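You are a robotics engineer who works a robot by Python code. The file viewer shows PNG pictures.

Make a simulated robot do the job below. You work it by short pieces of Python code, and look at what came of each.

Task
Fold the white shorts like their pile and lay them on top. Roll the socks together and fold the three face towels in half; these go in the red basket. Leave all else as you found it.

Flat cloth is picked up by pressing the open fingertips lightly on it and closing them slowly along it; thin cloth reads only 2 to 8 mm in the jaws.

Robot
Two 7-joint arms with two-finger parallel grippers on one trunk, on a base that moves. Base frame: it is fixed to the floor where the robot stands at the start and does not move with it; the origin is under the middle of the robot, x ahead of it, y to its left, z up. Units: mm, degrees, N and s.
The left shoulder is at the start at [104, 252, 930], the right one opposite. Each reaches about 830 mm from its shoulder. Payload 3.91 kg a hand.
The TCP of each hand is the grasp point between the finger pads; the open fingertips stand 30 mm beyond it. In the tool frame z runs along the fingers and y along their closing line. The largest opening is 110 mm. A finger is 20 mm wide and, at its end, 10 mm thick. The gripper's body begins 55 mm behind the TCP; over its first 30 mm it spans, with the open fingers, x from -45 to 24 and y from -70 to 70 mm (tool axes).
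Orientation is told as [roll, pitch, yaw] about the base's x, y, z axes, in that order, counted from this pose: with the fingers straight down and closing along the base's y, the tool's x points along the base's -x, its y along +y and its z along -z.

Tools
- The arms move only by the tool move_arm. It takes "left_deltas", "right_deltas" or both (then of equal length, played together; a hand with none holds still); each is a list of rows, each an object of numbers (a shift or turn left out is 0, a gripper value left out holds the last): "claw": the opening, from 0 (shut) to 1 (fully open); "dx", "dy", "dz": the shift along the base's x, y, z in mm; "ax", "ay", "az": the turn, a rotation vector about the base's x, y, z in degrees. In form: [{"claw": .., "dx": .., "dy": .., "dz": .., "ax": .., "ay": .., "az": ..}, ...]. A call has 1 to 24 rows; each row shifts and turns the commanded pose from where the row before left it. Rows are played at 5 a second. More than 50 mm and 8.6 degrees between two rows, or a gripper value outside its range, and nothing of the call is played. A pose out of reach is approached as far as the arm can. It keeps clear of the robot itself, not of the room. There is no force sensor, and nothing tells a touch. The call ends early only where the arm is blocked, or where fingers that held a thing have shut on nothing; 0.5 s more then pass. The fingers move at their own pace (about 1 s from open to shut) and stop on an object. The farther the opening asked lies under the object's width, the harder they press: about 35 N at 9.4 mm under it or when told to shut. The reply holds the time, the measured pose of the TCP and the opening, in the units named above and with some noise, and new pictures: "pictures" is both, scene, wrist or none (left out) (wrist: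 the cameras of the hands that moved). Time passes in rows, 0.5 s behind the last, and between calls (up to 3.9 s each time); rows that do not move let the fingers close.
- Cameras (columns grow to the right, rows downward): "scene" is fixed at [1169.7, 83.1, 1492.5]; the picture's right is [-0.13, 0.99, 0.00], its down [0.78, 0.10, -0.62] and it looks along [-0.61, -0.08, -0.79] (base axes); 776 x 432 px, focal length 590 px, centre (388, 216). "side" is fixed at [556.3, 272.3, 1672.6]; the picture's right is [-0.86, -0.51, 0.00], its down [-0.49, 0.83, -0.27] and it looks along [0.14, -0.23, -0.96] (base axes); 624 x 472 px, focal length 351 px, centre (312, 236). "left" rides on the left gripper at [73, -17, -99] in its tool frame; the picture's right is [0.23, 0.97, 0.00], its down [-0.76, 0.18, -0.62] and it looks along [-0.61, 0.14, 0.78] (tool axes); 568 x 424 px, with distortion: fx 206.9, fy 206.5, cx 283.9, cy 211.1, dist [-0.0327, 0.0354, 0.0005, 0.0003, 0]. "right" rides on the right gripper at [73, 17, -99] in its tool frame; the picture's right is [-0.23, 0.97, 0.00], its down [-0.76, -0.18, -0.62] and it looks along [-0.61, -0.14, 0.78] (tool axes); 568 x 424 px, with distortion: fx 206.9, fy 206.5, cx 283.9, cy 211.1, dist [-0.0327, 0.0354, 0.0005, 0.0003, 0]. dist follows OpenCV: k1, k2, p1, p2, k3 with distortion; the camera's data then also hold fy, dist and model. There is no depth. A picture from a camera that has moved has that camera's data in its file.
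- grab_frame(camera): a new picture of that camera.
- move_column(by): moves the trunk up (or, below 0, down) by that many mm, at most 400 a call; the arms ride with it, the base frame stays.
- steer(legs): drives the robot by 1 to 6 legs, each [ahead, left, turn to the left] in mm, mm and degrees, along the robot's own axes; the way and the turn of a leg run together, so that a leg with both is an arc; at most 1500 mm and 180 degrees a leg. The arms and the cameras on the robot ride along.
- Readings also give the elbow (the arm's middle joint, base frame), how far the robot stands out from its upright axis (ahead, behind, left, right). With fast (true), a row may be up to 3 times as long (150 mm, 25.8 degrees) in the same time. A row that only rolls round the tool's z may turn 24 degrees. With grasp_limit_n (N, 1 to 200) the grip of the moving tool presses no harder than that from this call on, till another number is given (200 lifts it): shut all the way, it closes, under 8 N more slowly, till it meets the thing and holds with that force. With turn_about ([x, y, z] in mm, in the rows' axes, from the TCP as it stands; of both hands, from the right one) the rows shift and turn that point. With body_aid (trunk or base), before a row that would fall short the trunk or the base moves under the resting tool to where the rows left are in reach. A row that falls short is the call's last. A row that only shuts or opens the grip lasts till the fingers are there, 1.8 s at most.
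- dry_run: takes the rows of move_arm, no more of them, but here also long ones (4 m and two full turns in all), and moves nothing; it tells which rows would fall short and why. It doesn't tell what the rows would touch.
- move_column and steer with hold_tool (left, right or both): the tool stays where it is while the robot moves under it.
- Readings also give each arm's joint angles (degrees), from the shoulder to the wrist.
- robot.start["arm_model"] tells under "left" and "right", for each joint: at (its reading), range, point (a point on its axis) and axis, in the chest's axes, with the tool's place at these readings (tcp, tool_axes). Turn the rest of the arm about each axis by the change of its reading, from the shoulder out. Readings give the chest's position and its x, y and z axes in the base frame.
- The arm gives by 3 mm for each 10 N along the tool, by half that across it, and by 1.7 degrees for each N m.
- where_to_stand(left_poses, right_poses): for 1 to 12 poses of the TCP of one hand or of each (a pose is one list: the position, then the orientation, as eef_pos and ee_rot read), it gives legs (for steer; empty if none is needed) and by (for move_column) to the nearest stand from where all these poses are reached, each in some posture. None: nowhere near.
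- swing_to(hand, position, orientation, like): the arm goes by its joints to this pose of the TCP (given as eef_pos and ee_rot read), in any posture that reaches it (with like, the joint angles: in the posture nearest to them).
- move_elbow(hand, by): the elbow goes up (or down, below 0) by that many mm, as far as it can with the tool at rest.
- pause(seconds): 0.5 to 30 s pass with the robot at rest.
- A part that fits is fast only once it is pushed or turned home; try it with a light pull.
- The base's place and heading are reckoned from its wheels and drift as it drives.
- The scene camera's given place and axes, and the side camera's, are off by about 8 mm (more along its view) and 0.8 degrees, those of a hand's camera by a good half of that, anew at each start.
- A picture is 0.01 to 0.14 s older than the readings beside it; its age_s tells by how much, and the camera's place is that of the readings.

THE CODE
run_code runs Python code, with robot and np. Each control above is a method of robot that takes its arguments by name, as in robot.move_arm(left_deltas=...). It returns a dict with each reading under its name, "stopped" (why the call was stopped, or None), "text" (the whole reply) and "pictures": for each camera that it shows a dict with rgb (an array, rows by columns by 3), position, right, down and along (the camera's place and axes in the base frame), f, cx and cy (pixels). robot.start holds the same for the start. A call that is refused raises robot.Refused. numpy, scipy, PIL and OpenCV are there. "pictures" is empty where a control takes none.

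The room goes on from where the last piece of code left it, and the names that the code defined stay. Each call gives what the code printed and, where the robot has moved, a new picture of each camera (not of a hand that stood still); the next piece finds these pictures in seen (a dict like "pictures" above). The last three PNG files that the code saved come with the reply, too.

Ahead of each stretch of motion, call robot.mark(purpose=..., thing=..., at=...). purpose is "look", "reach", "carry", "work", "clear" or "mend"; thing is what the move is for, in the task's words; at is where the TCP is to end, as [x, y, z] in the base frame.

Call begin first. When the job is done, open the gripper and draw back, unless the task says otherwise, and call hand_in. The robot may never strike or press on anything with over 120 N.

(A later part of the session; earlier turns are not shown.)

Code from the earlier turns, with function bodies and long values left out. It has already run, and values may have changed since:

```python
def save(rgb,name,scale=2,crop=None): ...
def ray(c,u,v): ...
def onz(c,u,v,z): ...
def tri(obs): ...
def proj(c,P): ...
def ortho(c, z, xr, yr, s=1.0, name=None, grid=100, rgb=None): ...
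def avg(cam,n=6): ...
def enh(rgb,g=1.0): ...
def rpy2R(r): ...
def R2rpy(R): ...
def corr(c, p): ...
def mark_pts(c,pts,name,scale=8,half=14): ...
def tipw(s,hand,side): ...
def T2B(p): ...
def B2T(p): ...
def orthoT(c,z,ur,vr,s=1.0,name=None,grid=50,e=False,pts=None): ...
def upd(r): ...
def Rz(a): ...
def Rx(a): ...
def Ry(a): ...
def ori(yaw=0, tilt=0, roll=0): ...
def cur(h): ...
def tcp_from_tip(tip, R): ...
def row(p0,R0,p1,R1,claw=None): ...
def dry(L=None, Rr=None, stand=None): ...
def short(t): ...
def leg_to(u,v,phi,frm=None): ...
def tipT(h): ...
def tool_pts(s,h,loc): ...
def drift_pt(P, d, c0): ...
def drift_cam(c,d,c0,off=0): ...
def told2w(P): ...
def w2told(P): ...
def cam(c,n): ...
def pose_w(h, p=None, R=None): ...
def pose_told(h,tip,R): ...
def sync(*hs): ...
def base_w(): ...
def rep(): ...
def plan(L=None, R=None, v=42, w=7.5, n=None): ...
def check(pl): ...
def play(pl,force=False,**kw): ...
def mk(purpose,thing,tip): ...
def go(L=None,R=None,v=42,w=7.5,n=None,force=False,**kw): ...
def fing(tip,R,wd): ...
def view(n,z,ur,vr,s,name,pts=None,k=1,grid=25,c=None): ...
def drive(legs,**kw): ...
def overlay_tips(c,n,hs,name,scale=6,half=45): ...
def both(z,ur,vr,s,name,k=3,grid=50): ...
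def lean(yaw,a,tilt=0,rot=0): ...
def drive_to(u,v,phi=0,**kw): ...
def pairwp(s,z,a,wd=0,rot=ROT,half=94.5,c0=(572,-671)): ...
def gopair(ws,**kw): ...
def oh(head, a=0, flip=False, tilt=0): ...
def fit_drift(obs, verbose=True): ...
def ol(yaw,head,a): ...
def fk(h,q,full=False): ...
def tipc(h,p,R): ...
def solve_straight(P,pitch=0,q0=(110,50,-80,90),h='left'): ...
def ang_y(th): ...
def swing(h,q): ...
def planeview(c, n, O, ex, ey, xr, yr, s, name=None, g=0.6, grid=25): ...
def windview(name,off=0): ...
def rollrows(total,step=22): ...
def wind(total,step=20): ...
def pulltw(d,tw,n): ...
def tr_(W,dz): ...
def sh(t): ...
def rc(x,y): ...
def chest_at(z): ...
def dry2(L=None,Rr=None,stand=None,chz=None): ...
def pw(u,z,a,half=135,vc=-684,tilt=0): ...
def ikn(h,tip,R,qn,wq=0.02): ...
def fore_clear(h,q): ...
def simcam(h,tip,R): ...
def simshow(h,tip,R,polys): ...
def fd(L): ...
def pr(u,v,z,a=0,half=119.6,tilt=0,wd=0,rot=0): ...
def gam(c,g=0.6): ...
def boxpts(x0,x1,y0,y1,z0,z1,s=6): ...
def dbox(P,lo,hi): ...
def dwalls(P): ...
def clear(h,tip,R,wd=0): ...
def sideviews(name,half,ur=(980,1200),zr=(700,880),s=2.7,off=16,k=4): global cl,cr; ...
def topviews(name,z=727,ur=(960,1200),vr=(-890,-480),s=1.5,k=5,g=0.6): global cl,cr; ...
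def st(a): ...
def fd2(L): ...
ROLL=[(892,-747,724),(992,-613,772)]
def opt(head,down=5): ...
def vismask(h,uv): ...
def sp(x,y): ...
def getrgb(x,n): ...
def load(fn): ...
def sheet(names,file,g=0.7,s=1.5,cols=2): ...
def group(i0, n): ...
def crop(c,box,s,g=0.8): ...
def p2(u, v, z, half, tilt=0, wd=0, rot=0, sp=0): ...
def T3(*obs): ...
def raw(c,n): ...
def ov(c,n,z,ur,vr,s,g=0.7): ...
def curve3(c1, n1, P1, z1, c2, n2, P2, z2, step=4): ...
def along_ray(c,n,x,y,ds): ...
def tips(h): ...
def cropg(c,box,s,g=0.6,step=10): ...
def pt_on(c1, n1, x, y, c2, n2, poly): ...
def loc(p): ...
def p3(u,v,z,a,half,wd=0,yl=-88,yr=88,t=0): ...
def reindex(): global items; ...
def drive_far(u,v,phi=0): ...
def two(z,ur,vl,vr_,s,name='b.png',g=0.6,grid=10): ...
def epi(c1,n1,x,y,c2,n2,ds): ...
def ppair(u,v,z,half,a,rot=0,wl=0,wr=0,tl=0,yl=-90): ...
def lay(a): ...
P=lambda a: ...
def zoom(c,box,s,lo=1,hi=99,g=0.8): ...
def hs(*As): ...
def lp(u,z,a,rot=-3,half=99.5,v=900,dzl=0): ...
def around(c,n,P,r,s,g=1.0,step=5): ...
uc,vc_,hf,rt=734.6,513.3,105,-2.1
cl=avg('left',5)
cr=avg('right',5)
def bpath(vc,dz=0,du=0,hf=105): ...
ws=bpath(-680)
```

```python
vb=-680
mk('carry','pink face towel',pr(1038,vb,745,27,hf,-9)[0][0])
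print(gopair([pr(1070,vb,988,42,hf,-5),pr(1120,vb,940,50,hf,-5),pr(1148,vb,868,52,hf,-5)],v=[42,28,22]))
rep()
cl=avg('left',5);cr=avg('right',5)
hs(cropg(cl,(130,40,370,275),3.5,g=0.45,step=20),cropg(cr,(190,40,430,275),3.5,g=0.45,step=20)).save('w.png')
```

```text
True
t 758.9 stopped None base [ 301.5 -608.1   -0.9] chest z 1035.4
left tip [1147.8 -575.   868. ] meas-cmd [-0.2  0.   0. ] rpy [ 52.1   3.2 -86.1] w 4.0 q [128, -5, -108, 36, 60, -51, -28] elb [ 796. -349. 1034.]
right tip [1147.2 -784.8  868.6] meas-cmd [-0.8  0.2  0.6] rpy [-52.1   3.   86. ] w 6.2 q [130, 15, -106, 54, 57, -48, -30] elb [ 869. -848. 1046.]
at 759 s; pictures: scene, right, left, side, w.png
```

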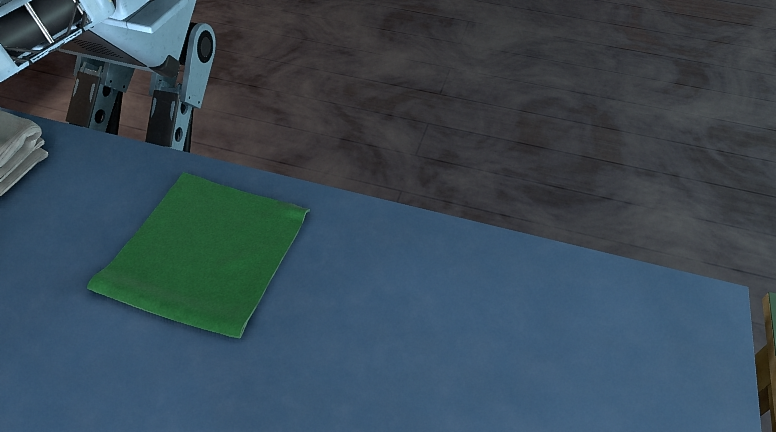

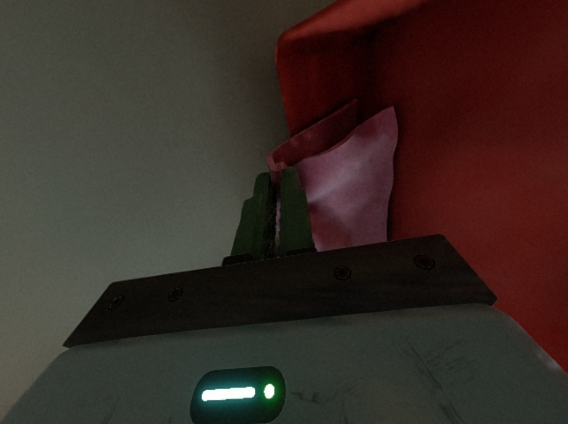

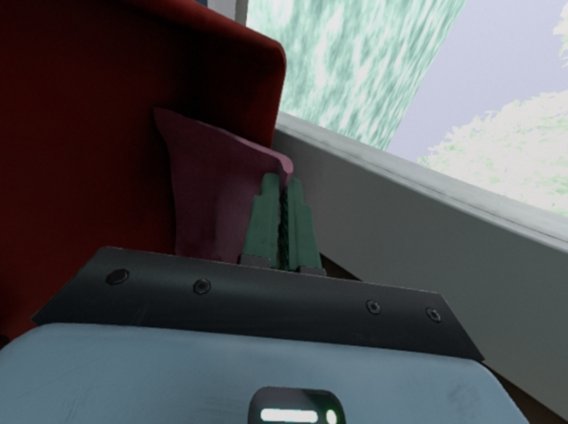

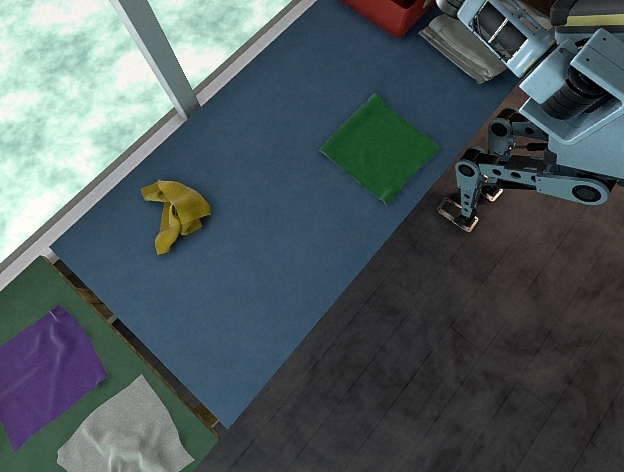

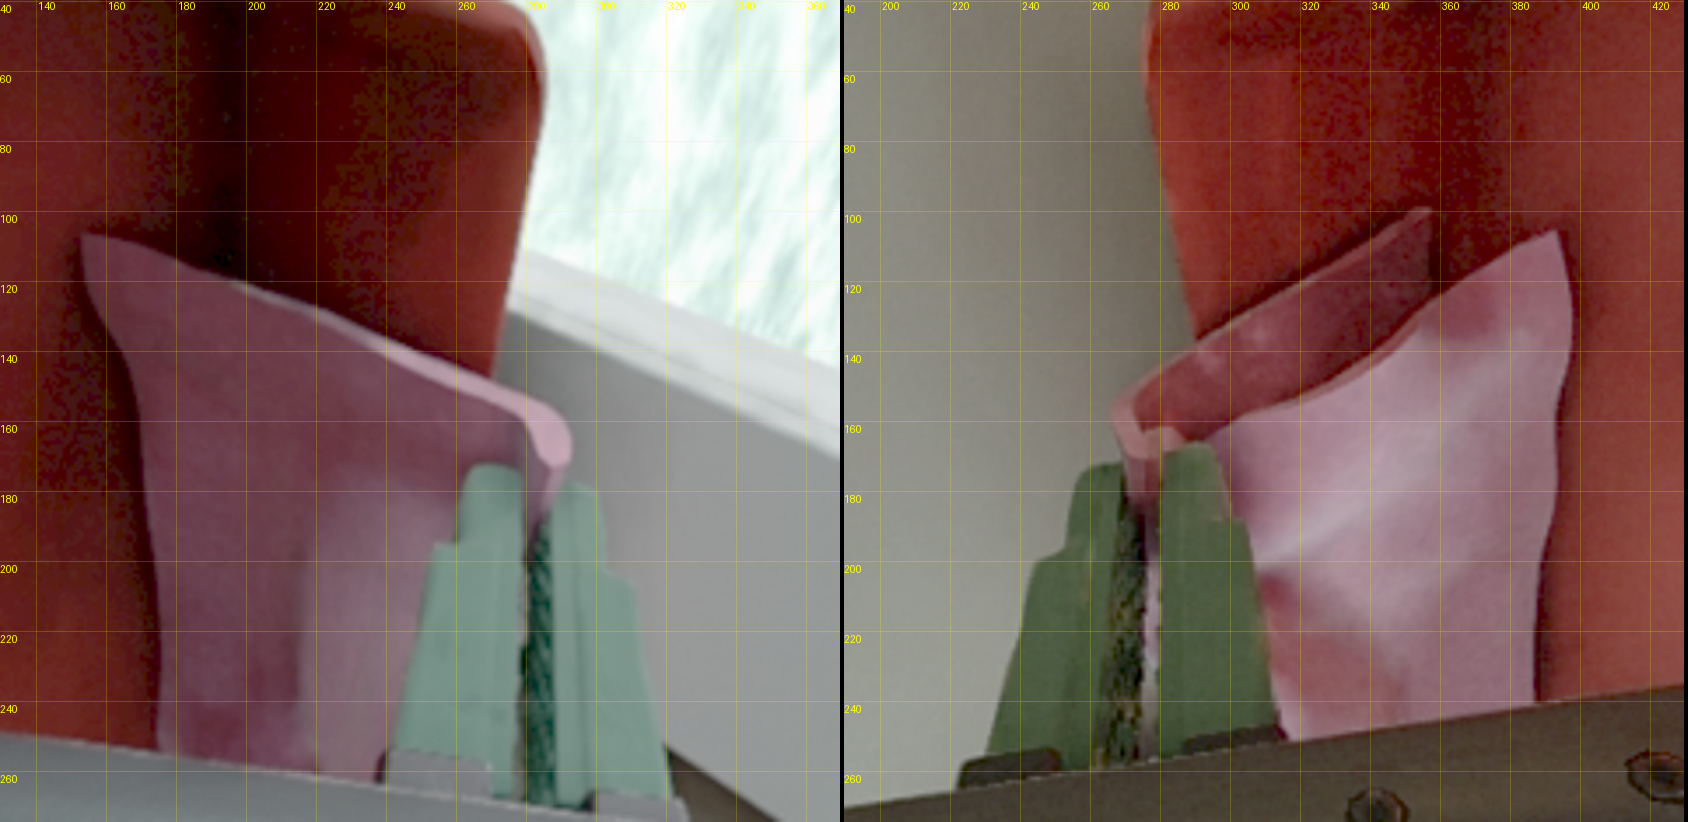

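```python
G=pose_w('left')[0]
for p in[(153,106),(168,145),(172,200)]: print('L',p);epi(cl,'left',*p,cr,'right',[210,230,250,270])
G=pose_w('right')[0]
for p in[(393,105),(357,99),(393,160),(388,220)]: print('R',p);epi(cr,'right',*p,cl,'left',[210,230,250,270])
print(proj(cam(cr,'right'),T2B(np.array([[1170,-800,724.],[1170,-700,724.],[1170,-860,724.]]))))
print(proj(cam(cl,'left'),T2B(np.array([[1170,-510,724.],[1170,-560,724.],[1170,-660,724.]]))))
```

```text
L (153, 106)
   210 [1125. -552.  750.] dG 122 [389. 293.]
   230 [1133. -556.  732.] dG 138 [391. 280.]
   250 [1141. -561.  715.] dG 154 [392. 268.]
   270 [1149. -565.  697.] dG 171 [394. 258.]
L (168, 145)
   210 [1128. -580.  761.] dG 109 [383. 284.]
   230 [1137. -587.  744.] dG 125 [385. 270.]
   250 [1145. -594.  728.] dG 142 [386. 257.]
   270 [1154. -601.  711.] dG 159 [387. 245.]
L (172, 200)
   210 [1118. -623.  780.] dG 105 [383. 277.]
   230 [1126. -634.  765.] dG 121 [385. 260.]
   250 [1134. -644.  750.] dG 138 [386. 244.]
   270 [1141. -655.  735.] dG 156 [388. 229.]
R (393, 105)
   210 [1132. -805.  753.] dG 118 [180. 292.]
   230 [1142. -801.  736.] dG 134 [180. 280.]
   250 [1152. -798.  719.] dG 150 [179. 268.]
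   270 [1162. -794.  702.] dG 167 [179. 257.]
R (357, 99)
   210 [1156. -815.  767.] dG 106 [200. 292.]
   230 [1168. -812.  751.] dG 122 [201. 280.]
   250 [1180. -809.  736.] dG 139 [201. 269.]
   270 [1192. -806.  720.] dG 157 [202. 259.]
R (393, 160)
   210 [1124. -763.  763.] dG 110 [177. 282.]
   230 [1133. -755.  747.] dG 126 [176. 267.]
   250 [1142. -747.  731.] dG 143 [176. 253.]
   270 [1151. -739.  715.] dG 160 [175. 240.]
R (388, 220)
   210 [1112. -717.  788.] dG 112 [176. 276.]
   230 [1119. -704.  774.] dG 127 [175. 258.]
   250 [1127. -692.  760.] dG 144 [175. 240.]
   270 [1135. -680.  746.] dG 162 [174. 224.]
[[373.18822211 104.82388147]
 [372.7948051  189.16317124]
 [374.59507396  28.19524384]]
[[185.35460071  48.1965017 ]
 [187.51749756 109.21190751]
 [189.58274445 192.53106152]]
at 759 s; pictures: none, as the robot has not moved
```

```python
ws=[pr(1152,vb,856,52,hf,-5),pr(1130,vb,843,48,hf,-5),pr(1097,vb,820,44,hf,-5),pr(1067,vb,791,39,hf,-6),pr(1045,vb,764,33,hf,-8),pr(1032,vb,745,27,hf,-9)]
rel=[pr(1029,vb,746,27,hf,-9,26),pr(1000,vb,743,16,hf,-8,30),pr(994,vb,795,14,hf,-6,40),pr(975,vb,885,10,hf,0,52)]
for w in ws[-2:]+rel: print(w[0][0].round(),clear('left',*w[0]),clear('right',*w[1]))
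print(gopair(ws,v=13))
rep()
cl=avg('left',5);cr=avg('right',5)
two(732,(960,1200),(-680,-480),(-880,-680),3,grid=25,g=0.45)
```

```text
[1045. -575.  764.] {'body': 33, 'cam': 32, 'fing': 65, 'cyl': 62, 'wrist': 77, 'roll': 19, 'low': 757, 'umax': 1056} {'body': 33, 'cam': 33, 'fing': 69, 'cyl': 62, 'wrist': 77, 'roll': 19, 'low': 757, 'umax': 1056}
[1032. -575.  745.] {'body': 27, 'cam': 25, 'fing': 65, 'cyl': 56, 'wrist': 72, 'roll': 10, 'low': 740, 'umax': 1043} {'body': 27, 'cam': 26, 'fing': 69, 'cyl': 56, 'wrist': 72, 'roll': 10, 'low': 740, 'umax': 1043}
[1029. -575.  746.] {'body': 25, 'cam': 25, 'fing': 65, 'cyl': 54, 'wrist': 72, 'roll': 11, 'low': 735, 'umax': 1052} {'body': 25, 'cam': 27, 'fing': 69, 'cyl': 54, 'wrist': 72, 'roll': 11, 'low': 735, 'umax': 1052}
[1000. -575.  743.] {'body': 20, 'cam': 34, 'fing': 65, 'cyl': 58, 'wrist': 88, 'roll': 23, 'low': 736, 'umax': 1026} {'body': 20, 'cam': 35, 'fing': 69, 'cyl': 58, 'wrist': 88, 'roll': 23, 'low': 736, 'umax': 1026}
[ 994. -575.  795.] {'body': 40, 'cam': 84, 'fing': 65, 'cyl': 99, 'wrist': 139, 'roll': 32, 'low': 787, 'umax': 1025} {'body': 40, 'cam': 85, 'fing': 69, 'cyl': 99, 'wrist': 139, 'roll': 32, 'low': 787, 'umax': 1025}
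[ 975. -575.  885.] {'body': 133, 'cam': 169, 'fing': 79, 'cyl': 180, 'wrist': 229, 'roll': 110, 'low': 878, 'umax': 1012} {'body': 133, 'cam': 169, 'fing': 79, 'cyl': 180, 'wrist': 229, 'roll': 110, 'low': 878, 'umax': 1012}
True
t 762.6 stopped None base [ 301.5 -608.1   -0.9] chest z 1034.7
left tip [1031.8 -575.9  744.5] meas-cmd [-0.2 -0.9 -0.5] rpy [ 27.2   8.1 -86.1] w 4.0 q [124, 0, -109, 52, 73, -68, -27] elb [ 796. -322. 1012.]
right tip [1030.7 -785.2  744.7] meas-cmd [-1.3 -0.2 -0.3] rpy [-27.1   8.   85.9] w 6.0 q [125, 19, -107, 68, 69, -66, -31] elb [ 869. -873. 1020.]
at 763 s; pictures: scene, right, left, side, b.png
```

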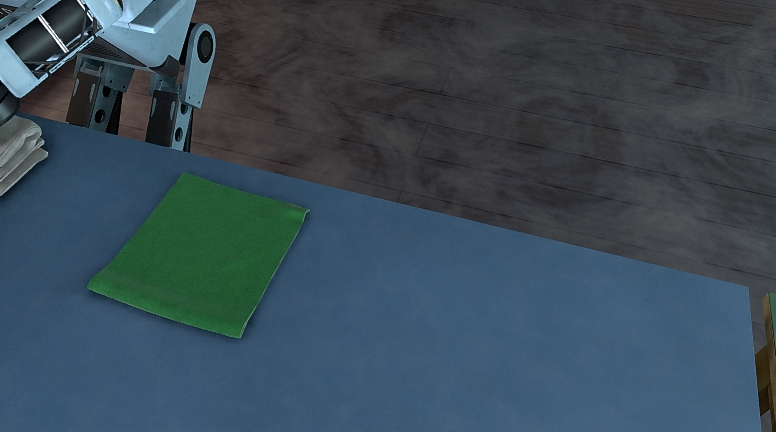

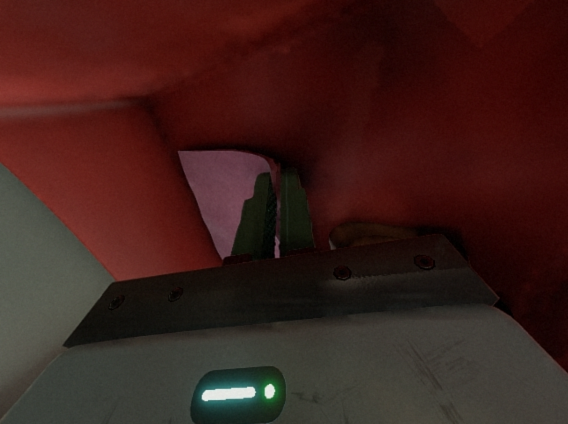

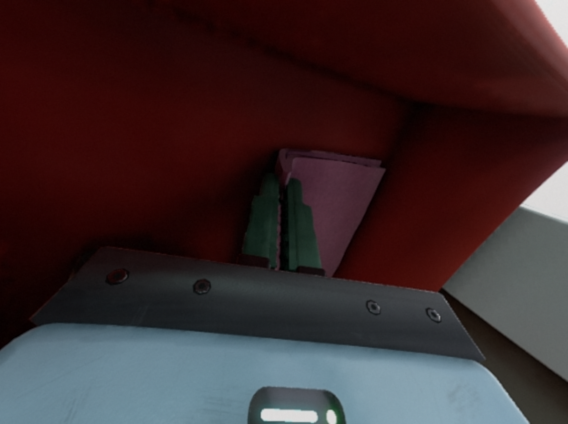

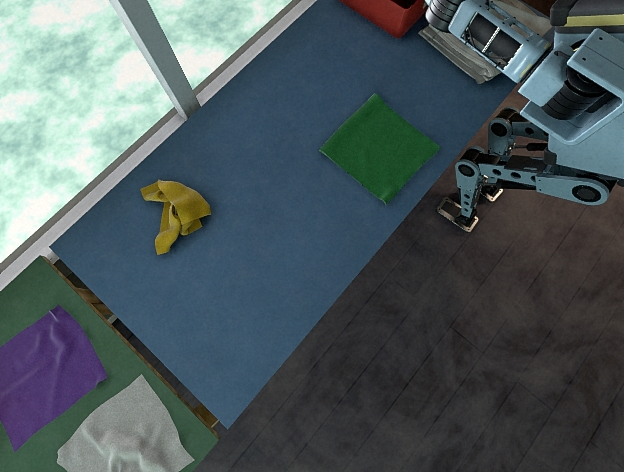

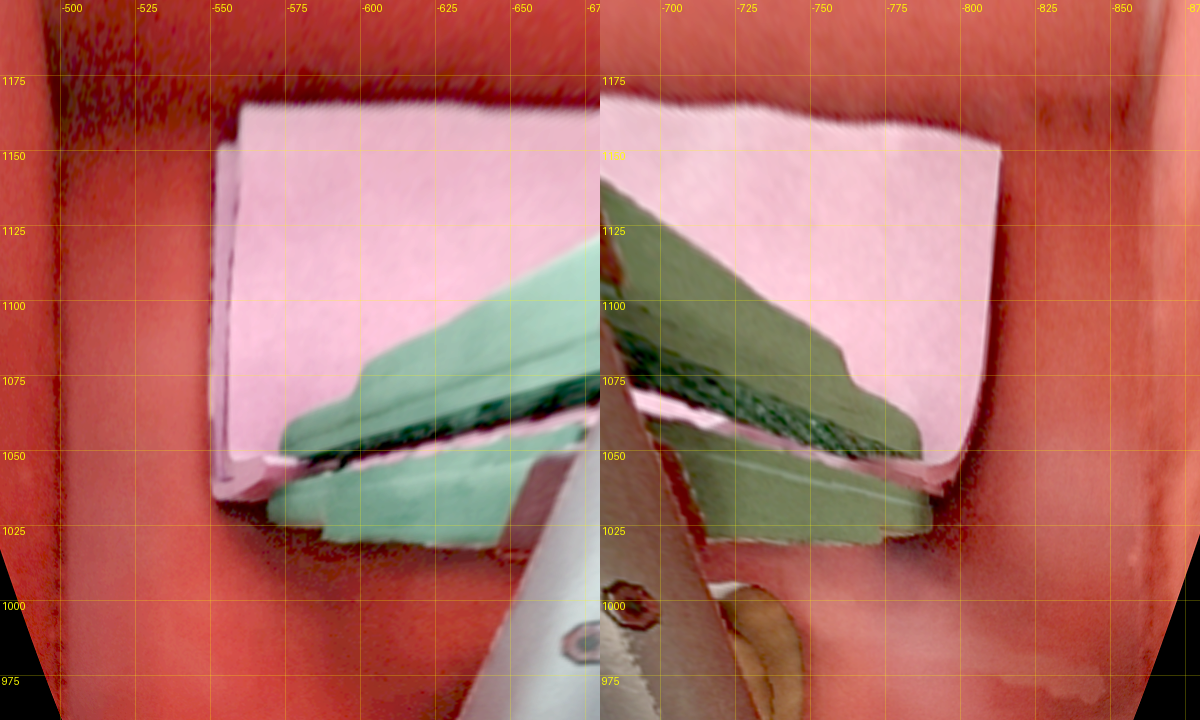

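```python
mk('clear','pink face towel',rel[-1][0][0])
print(gopair(rel,v=[10,12,26,40],n=[2,3,2,3]))
rep()
topviews('b.png',z=732,ur=(880,1200),vr=(-880,-490),s=1.8,g=0.45)
```

```text
True
t 765.4 stopped None base [ 301.5 -608.    -0.9] chest z 1035.4
left tip [ 974.6 -575.2  885. ] meas-cmd [-0.4 -0.2 -0. ] rpy [ 10.    0.  -89.9] w 52.2 q [135, 7, -96, 58, 94, -86, -38] elb [ 785. -282. 1083.]
right tip [ 974.2 -785.   885.7] meas-cmd [-0.8 -0.   0.7] rpy [-10.3   0.1  90. ] w 51.6 q [137, 24, -97, 69, 94, -85, -46] elb [ 858. -902. 1087.]
at 765 s; pictures: scene, right, left, side, b.png, w.png
```

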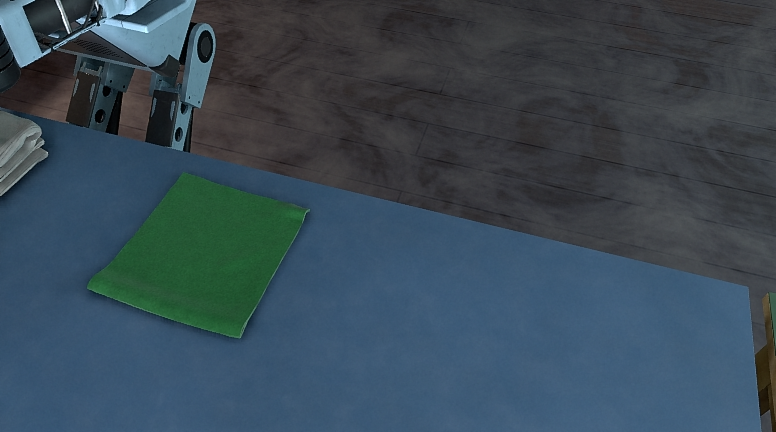

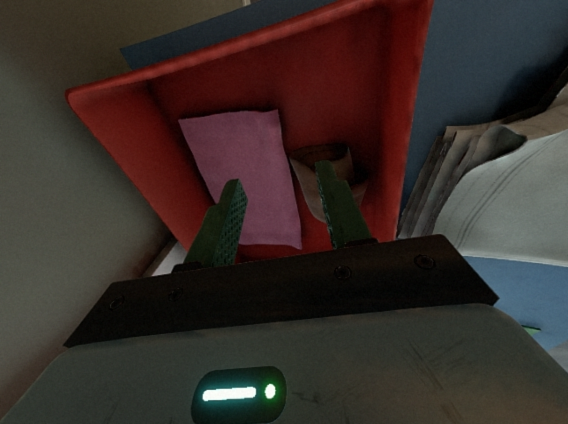

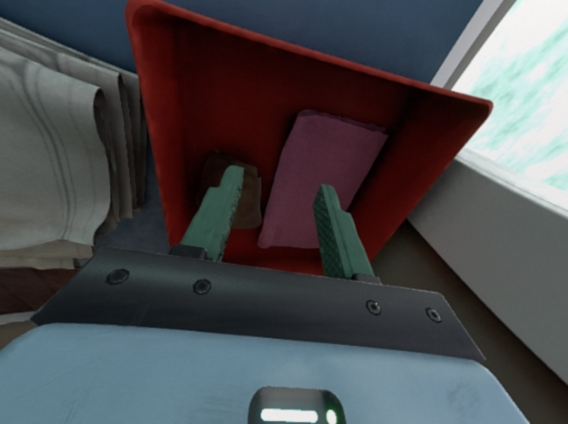

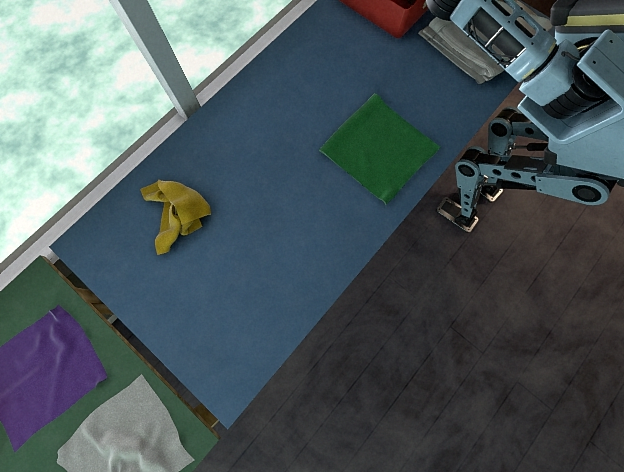

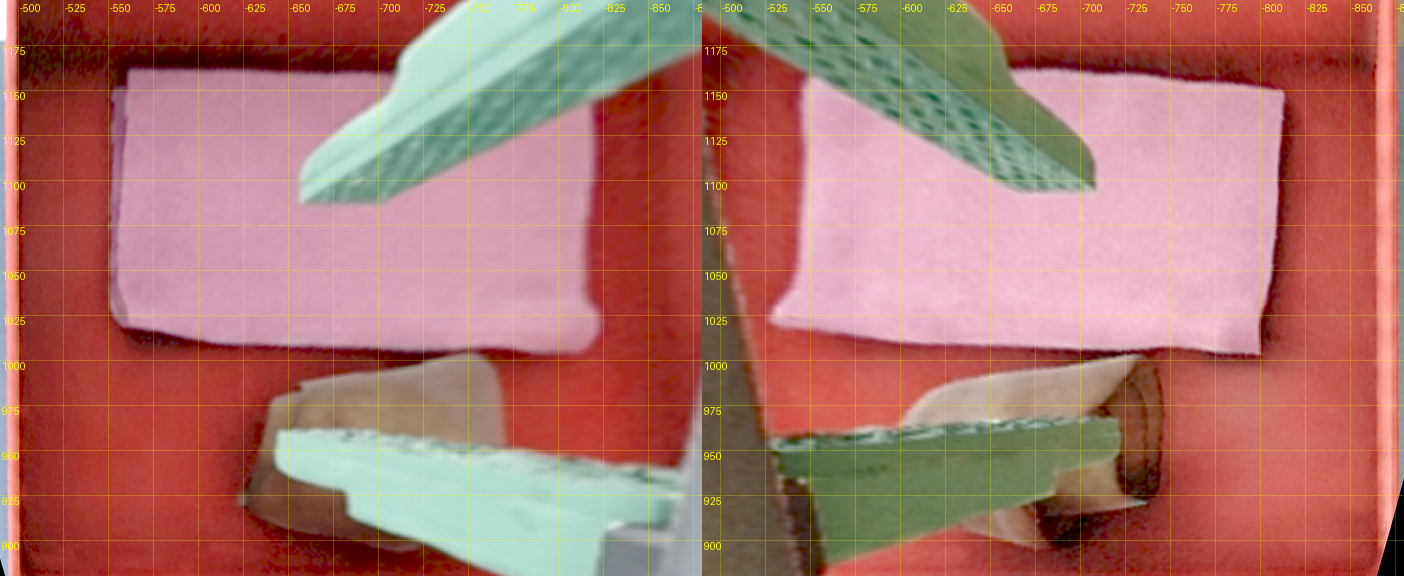

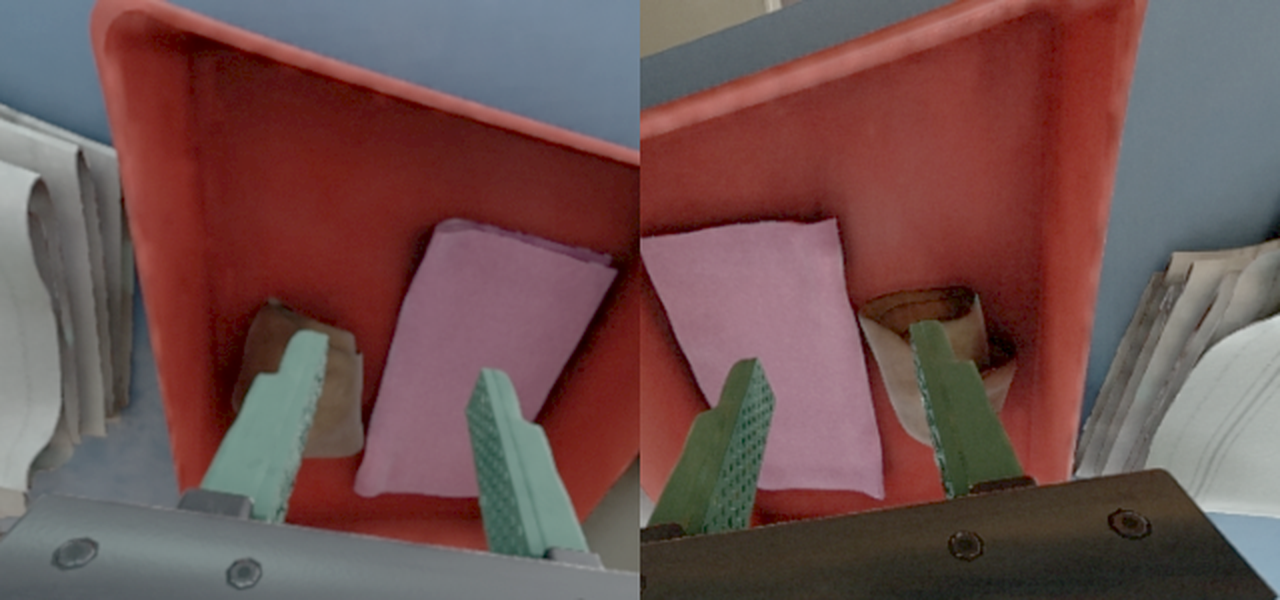

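```python
both(724,(520,880),(-320,20),2,'a.png',k=6,grid=25)
mk('reach','green face towel',(704,-48,800))
drive_to(255,-150,0)
rep()
cl=avg('left',6);cr=avg('right',6)
two(724,(480,900),(-200,60),(-340,-80),2,grid=25,g=0.6)
```

```text
t 769.7 stopped None base [ 258.3 -155.5   -0.1] chest z 1035.7
left tip [ 928.2 -110.3  884.9] meas-cmd [0. 0. 0.] rpy [ 10.    0.  -88.9] w 52.2 q [135, 7, -96, 58, 93, -86, -38] elb [ 661.  164. 1083.]
right tip [ 931.4 -320.   885.2] meas-cmd [0. 0. 0.] rpy [-10.3   0.1  91. ] w 51.6 q [136, 24, -97, 69, 94, -85, -46] elb [ 745. -455. 1087.]
at 770 s; pictures: scene, right, left, side, a.png, b.png
```

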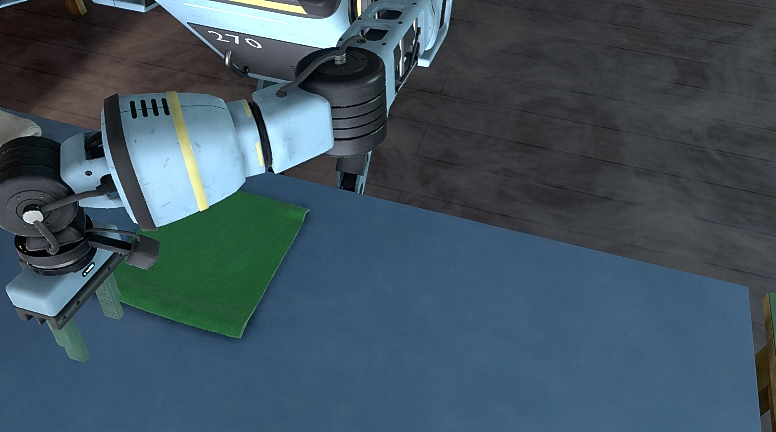

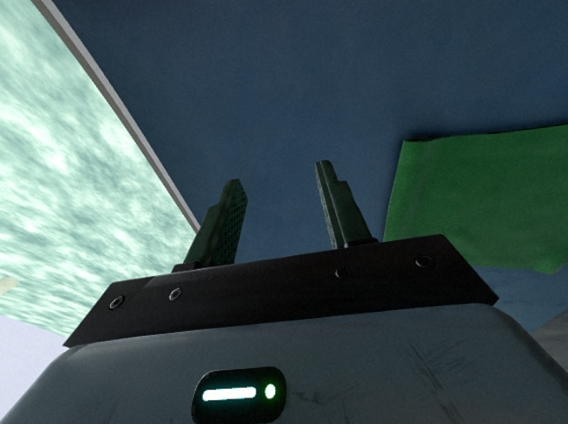

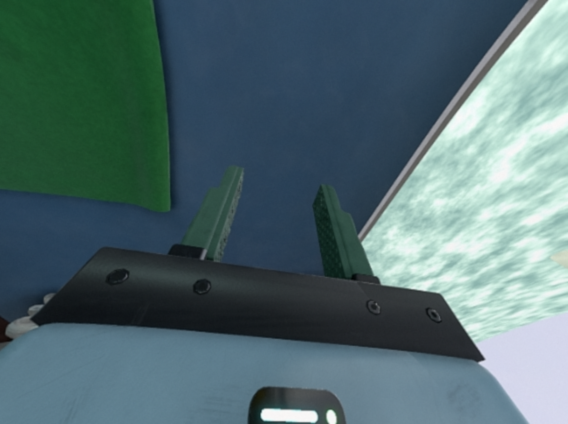

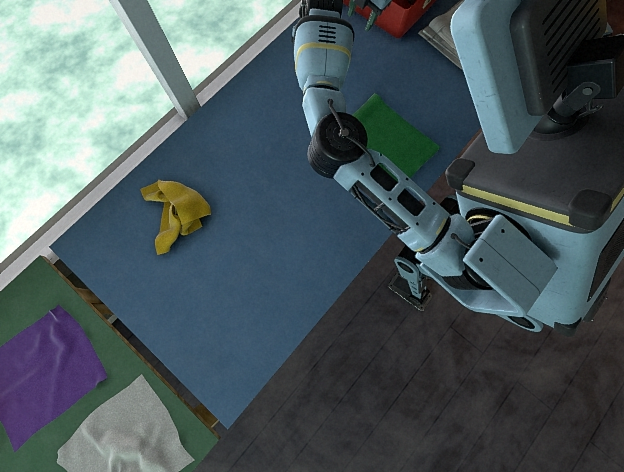

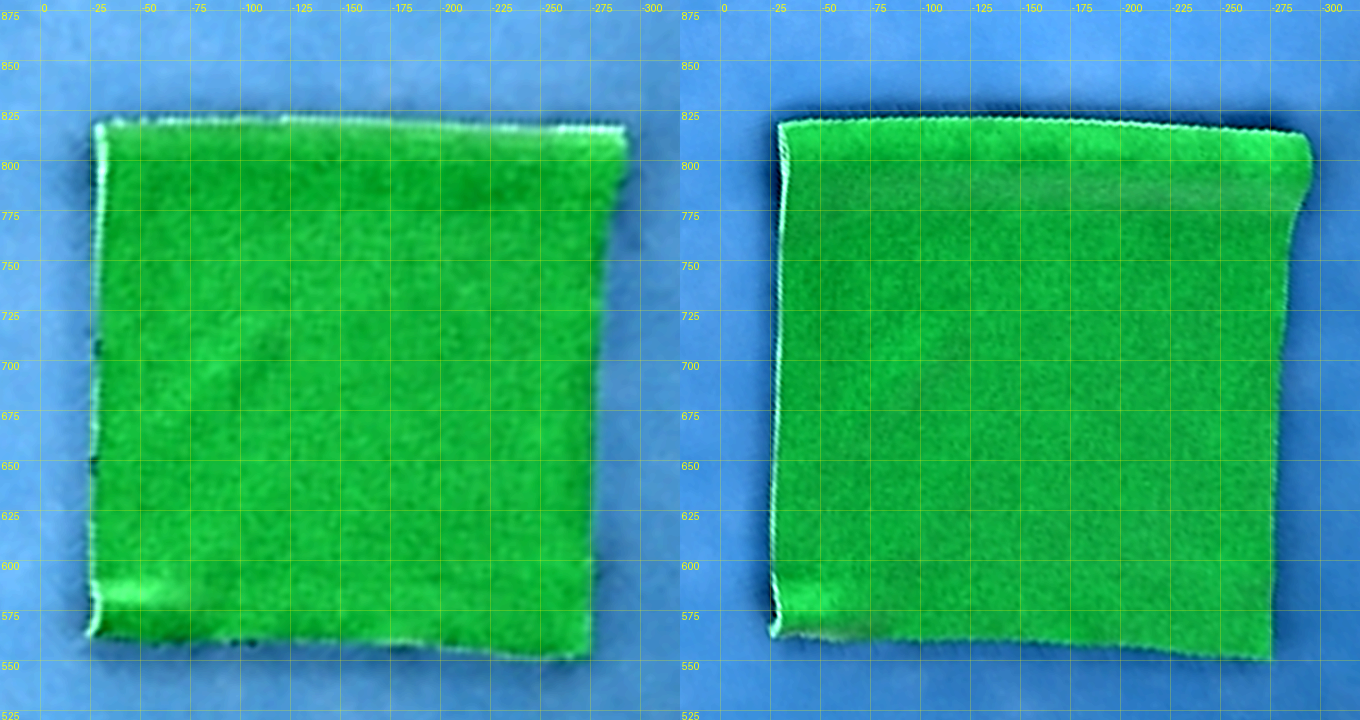

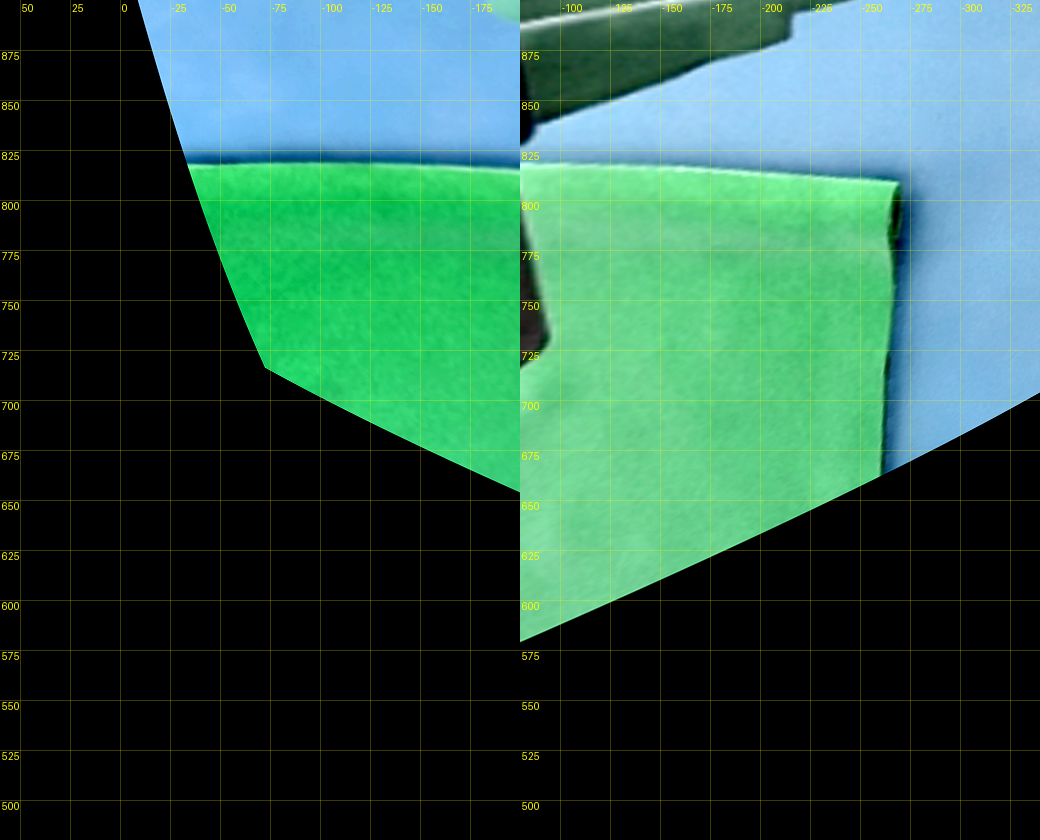

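```python
print(gopair([pr(715,-138,815,0,118,wd=52)]))
rep()
cl=avg('left',8);cr=avg('right',8)
two(724,(520,860),(-110,30),(-300,-160),3,grid=25,g=0.6)
hs(around(cl,'left',(800,-14,728),32,10,g=0.5),around(cr,'right',(795,-266,728),32,10,g=0.4)).save('w.png')
```

```text
True
t 771.4 stopped None base [ 258.5 -155.8   -0.1] chest z 1035.3
left tip [715.1 -20.3 815.2] meas-cmd [ 0.1 -0.3  0.2] rpy [  0.2   0.2 -90.2] w 52.2 q [132, 37, -98, 116, 94, -85, -12] elb [ 587.  320. 1059.]
right tip [ 714.7 -255.8  814.6] meas-cmd [-0.3  0.2 -0.4] rpy [-0.2  0.2 90.1] w 51.6 q [134, 31, -98, 114, 96, -84, -8] elb [ 738. -495. 1068.]
at 771 s; pictures: scene, right, left, side, b.png, w.png
```

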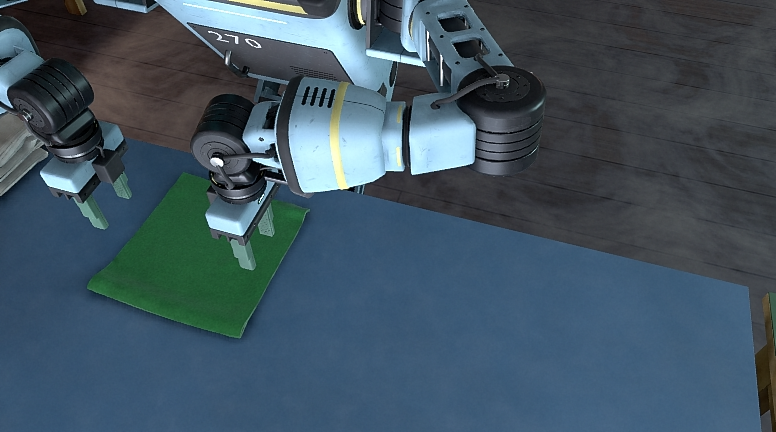

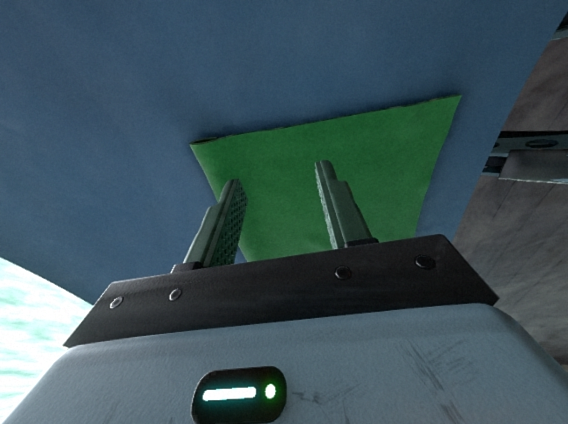

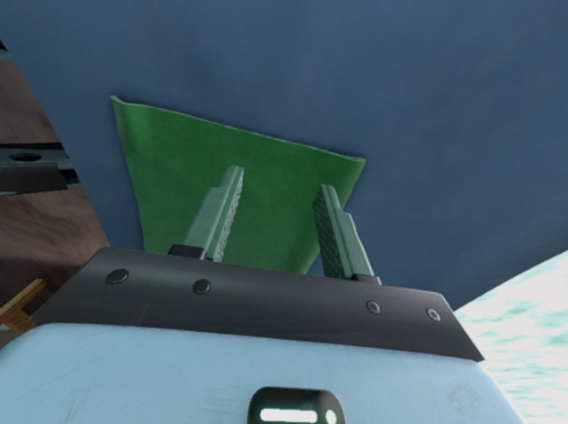

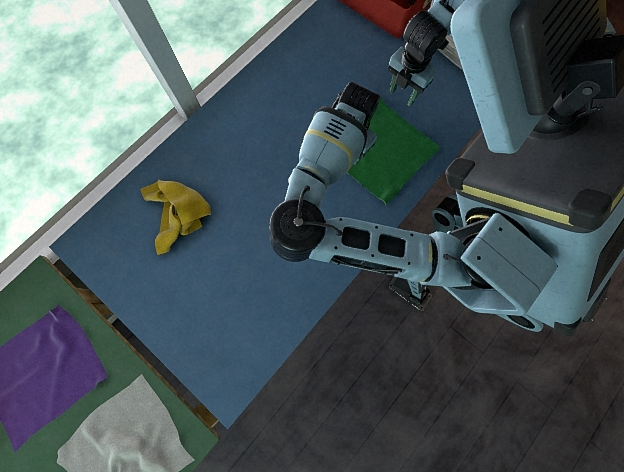

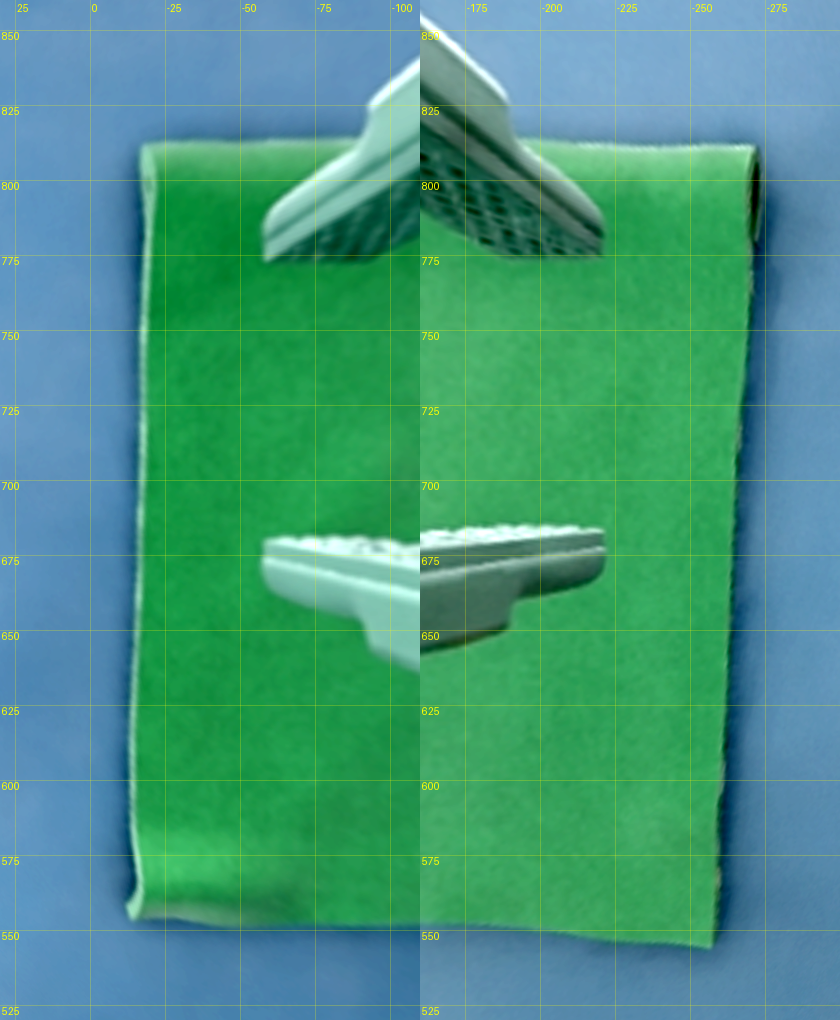

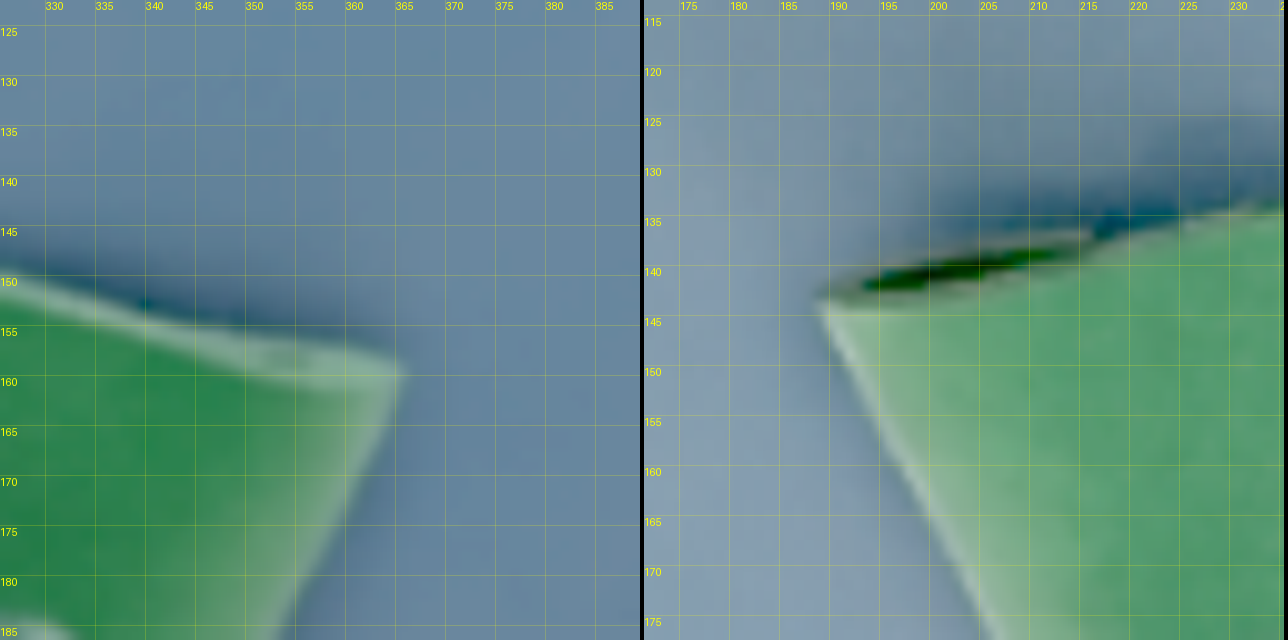

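```python
fd([(cl,'left',(554,-13,724),(561,-25)),(cr,'right',(545,-257,724),(551,-275)),(cl,'left',(812,-18,724),(819,-30)),(cr,'right',(811,-271,724),(815,-285))])
def P_(c,n,x,y,z): 
    o,d=ray(cam(c,n),x,y);return B2T(o+d*(z-o[2])/d[2]).round(1)
print(P_(cl,'left',111,97,723),P_(cl,'left',366,159.5,729),P_(cl,'left',345,155,722))
print(P_(cr,'right',461,96,723),P_(cr,'right',188.5,143,729),P_(cr,'right',216.5,137,722))
two(724,(520,860),(-120,20),(-320,-180),3,grid=25,g=0.6)
```

```text
drift [-33.18   0.85  -9.41] was [-36.8  14.5   0. ] -9.31 res [-0.7 -1.3 -0.1  4.7 -0.7 -1.8  1.8  0.2]
[560.3 -28.1 723. ] [815.6 -29.5 729. ] [794.1 -32.3 722. ]
[ 549.2 -269.   723. ] [ 814.5 -287.6  729. ] [ 786.1 -284.9  722. ]
at 771 s; pictures: b.png
```

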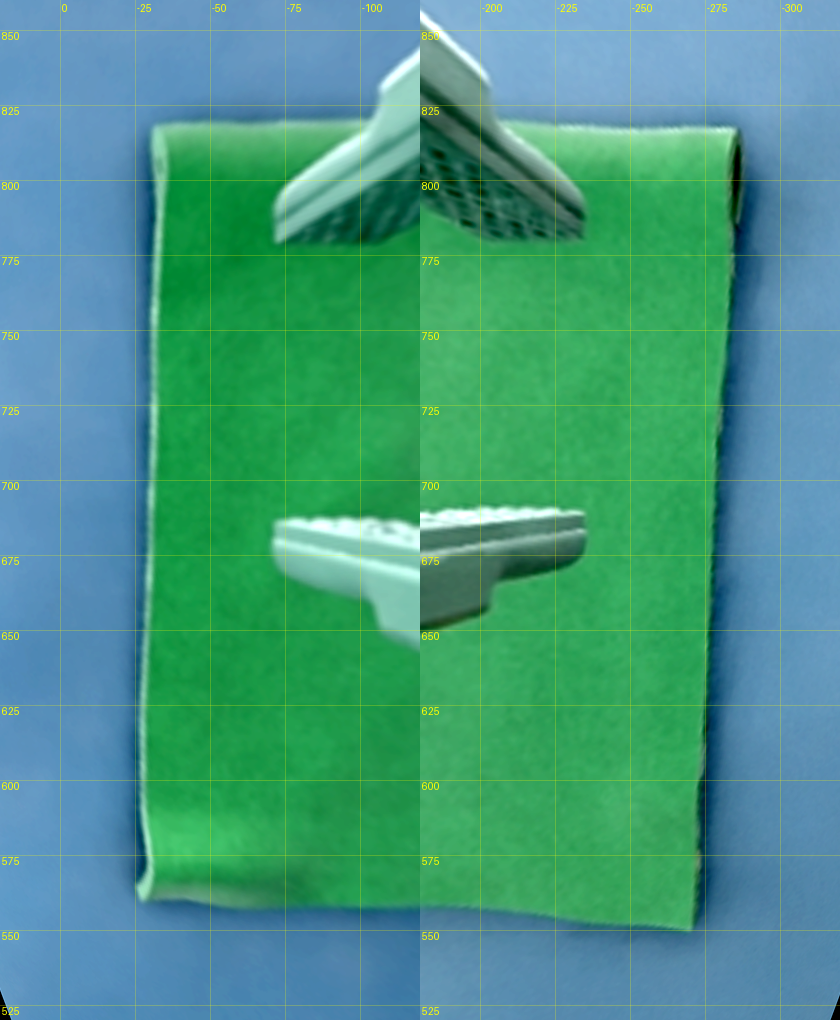

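```python
uc,vc_,hf,rt=701,-153.5,106,-1.8
def pz(w,dl=0,dr=0): return (w[0][0]+[0,0,dl],)+w[0][1:],(w[1][0]+[0,0,dr],)+w[1][1:]
mk('reach','green face towel',pr(uc,vc_,722,0,hf,rot=rt)[0][0])
print(gopair([pr(uc,vc_,748,0,hf,wd=52,rot=rt),pz(pr(uc,vc_,722,0,hf,wd=52,rot=rt),-1),pz(pr(uc,vc_,722,0,hf,wd=0,rot=rt),-1),pz(pr(uc,vc_,722,0,hf,wd=0,rot=rt),-1)],v=[30,12,10,10],n=[2,2,8,1]))
rep()
cl=avg('left',6);cr=avg('right',6)
two(724,(540,860),(-120,20),(-320,-180),2.8,grid=25,g=0.6)
```

```text
True
t 781.8 stopped None base [ 264.5 -168.6   -0.2] chest z 1036.0
left tip [704.1 -48.4 724. ] meas-cmd [-0.2 -0.9  3. ] rpy [  0.2  -0.1 -91.7] w 4.0 q [124, 34, -105, 117, 83, -76, -8] elb [ 599.  308. 1016.]
right tip [ 697.7 -259.   724.5] meas-cmd [0.  0.4 2.5] rpy [-0.3 -0.3 88.1] w 4.0 q [125, 29, -105, 116, 84, -76, -1] elb [ 744. -484. 1022.]
at 782 s; pictures: scene, right, left, side, b.png
```

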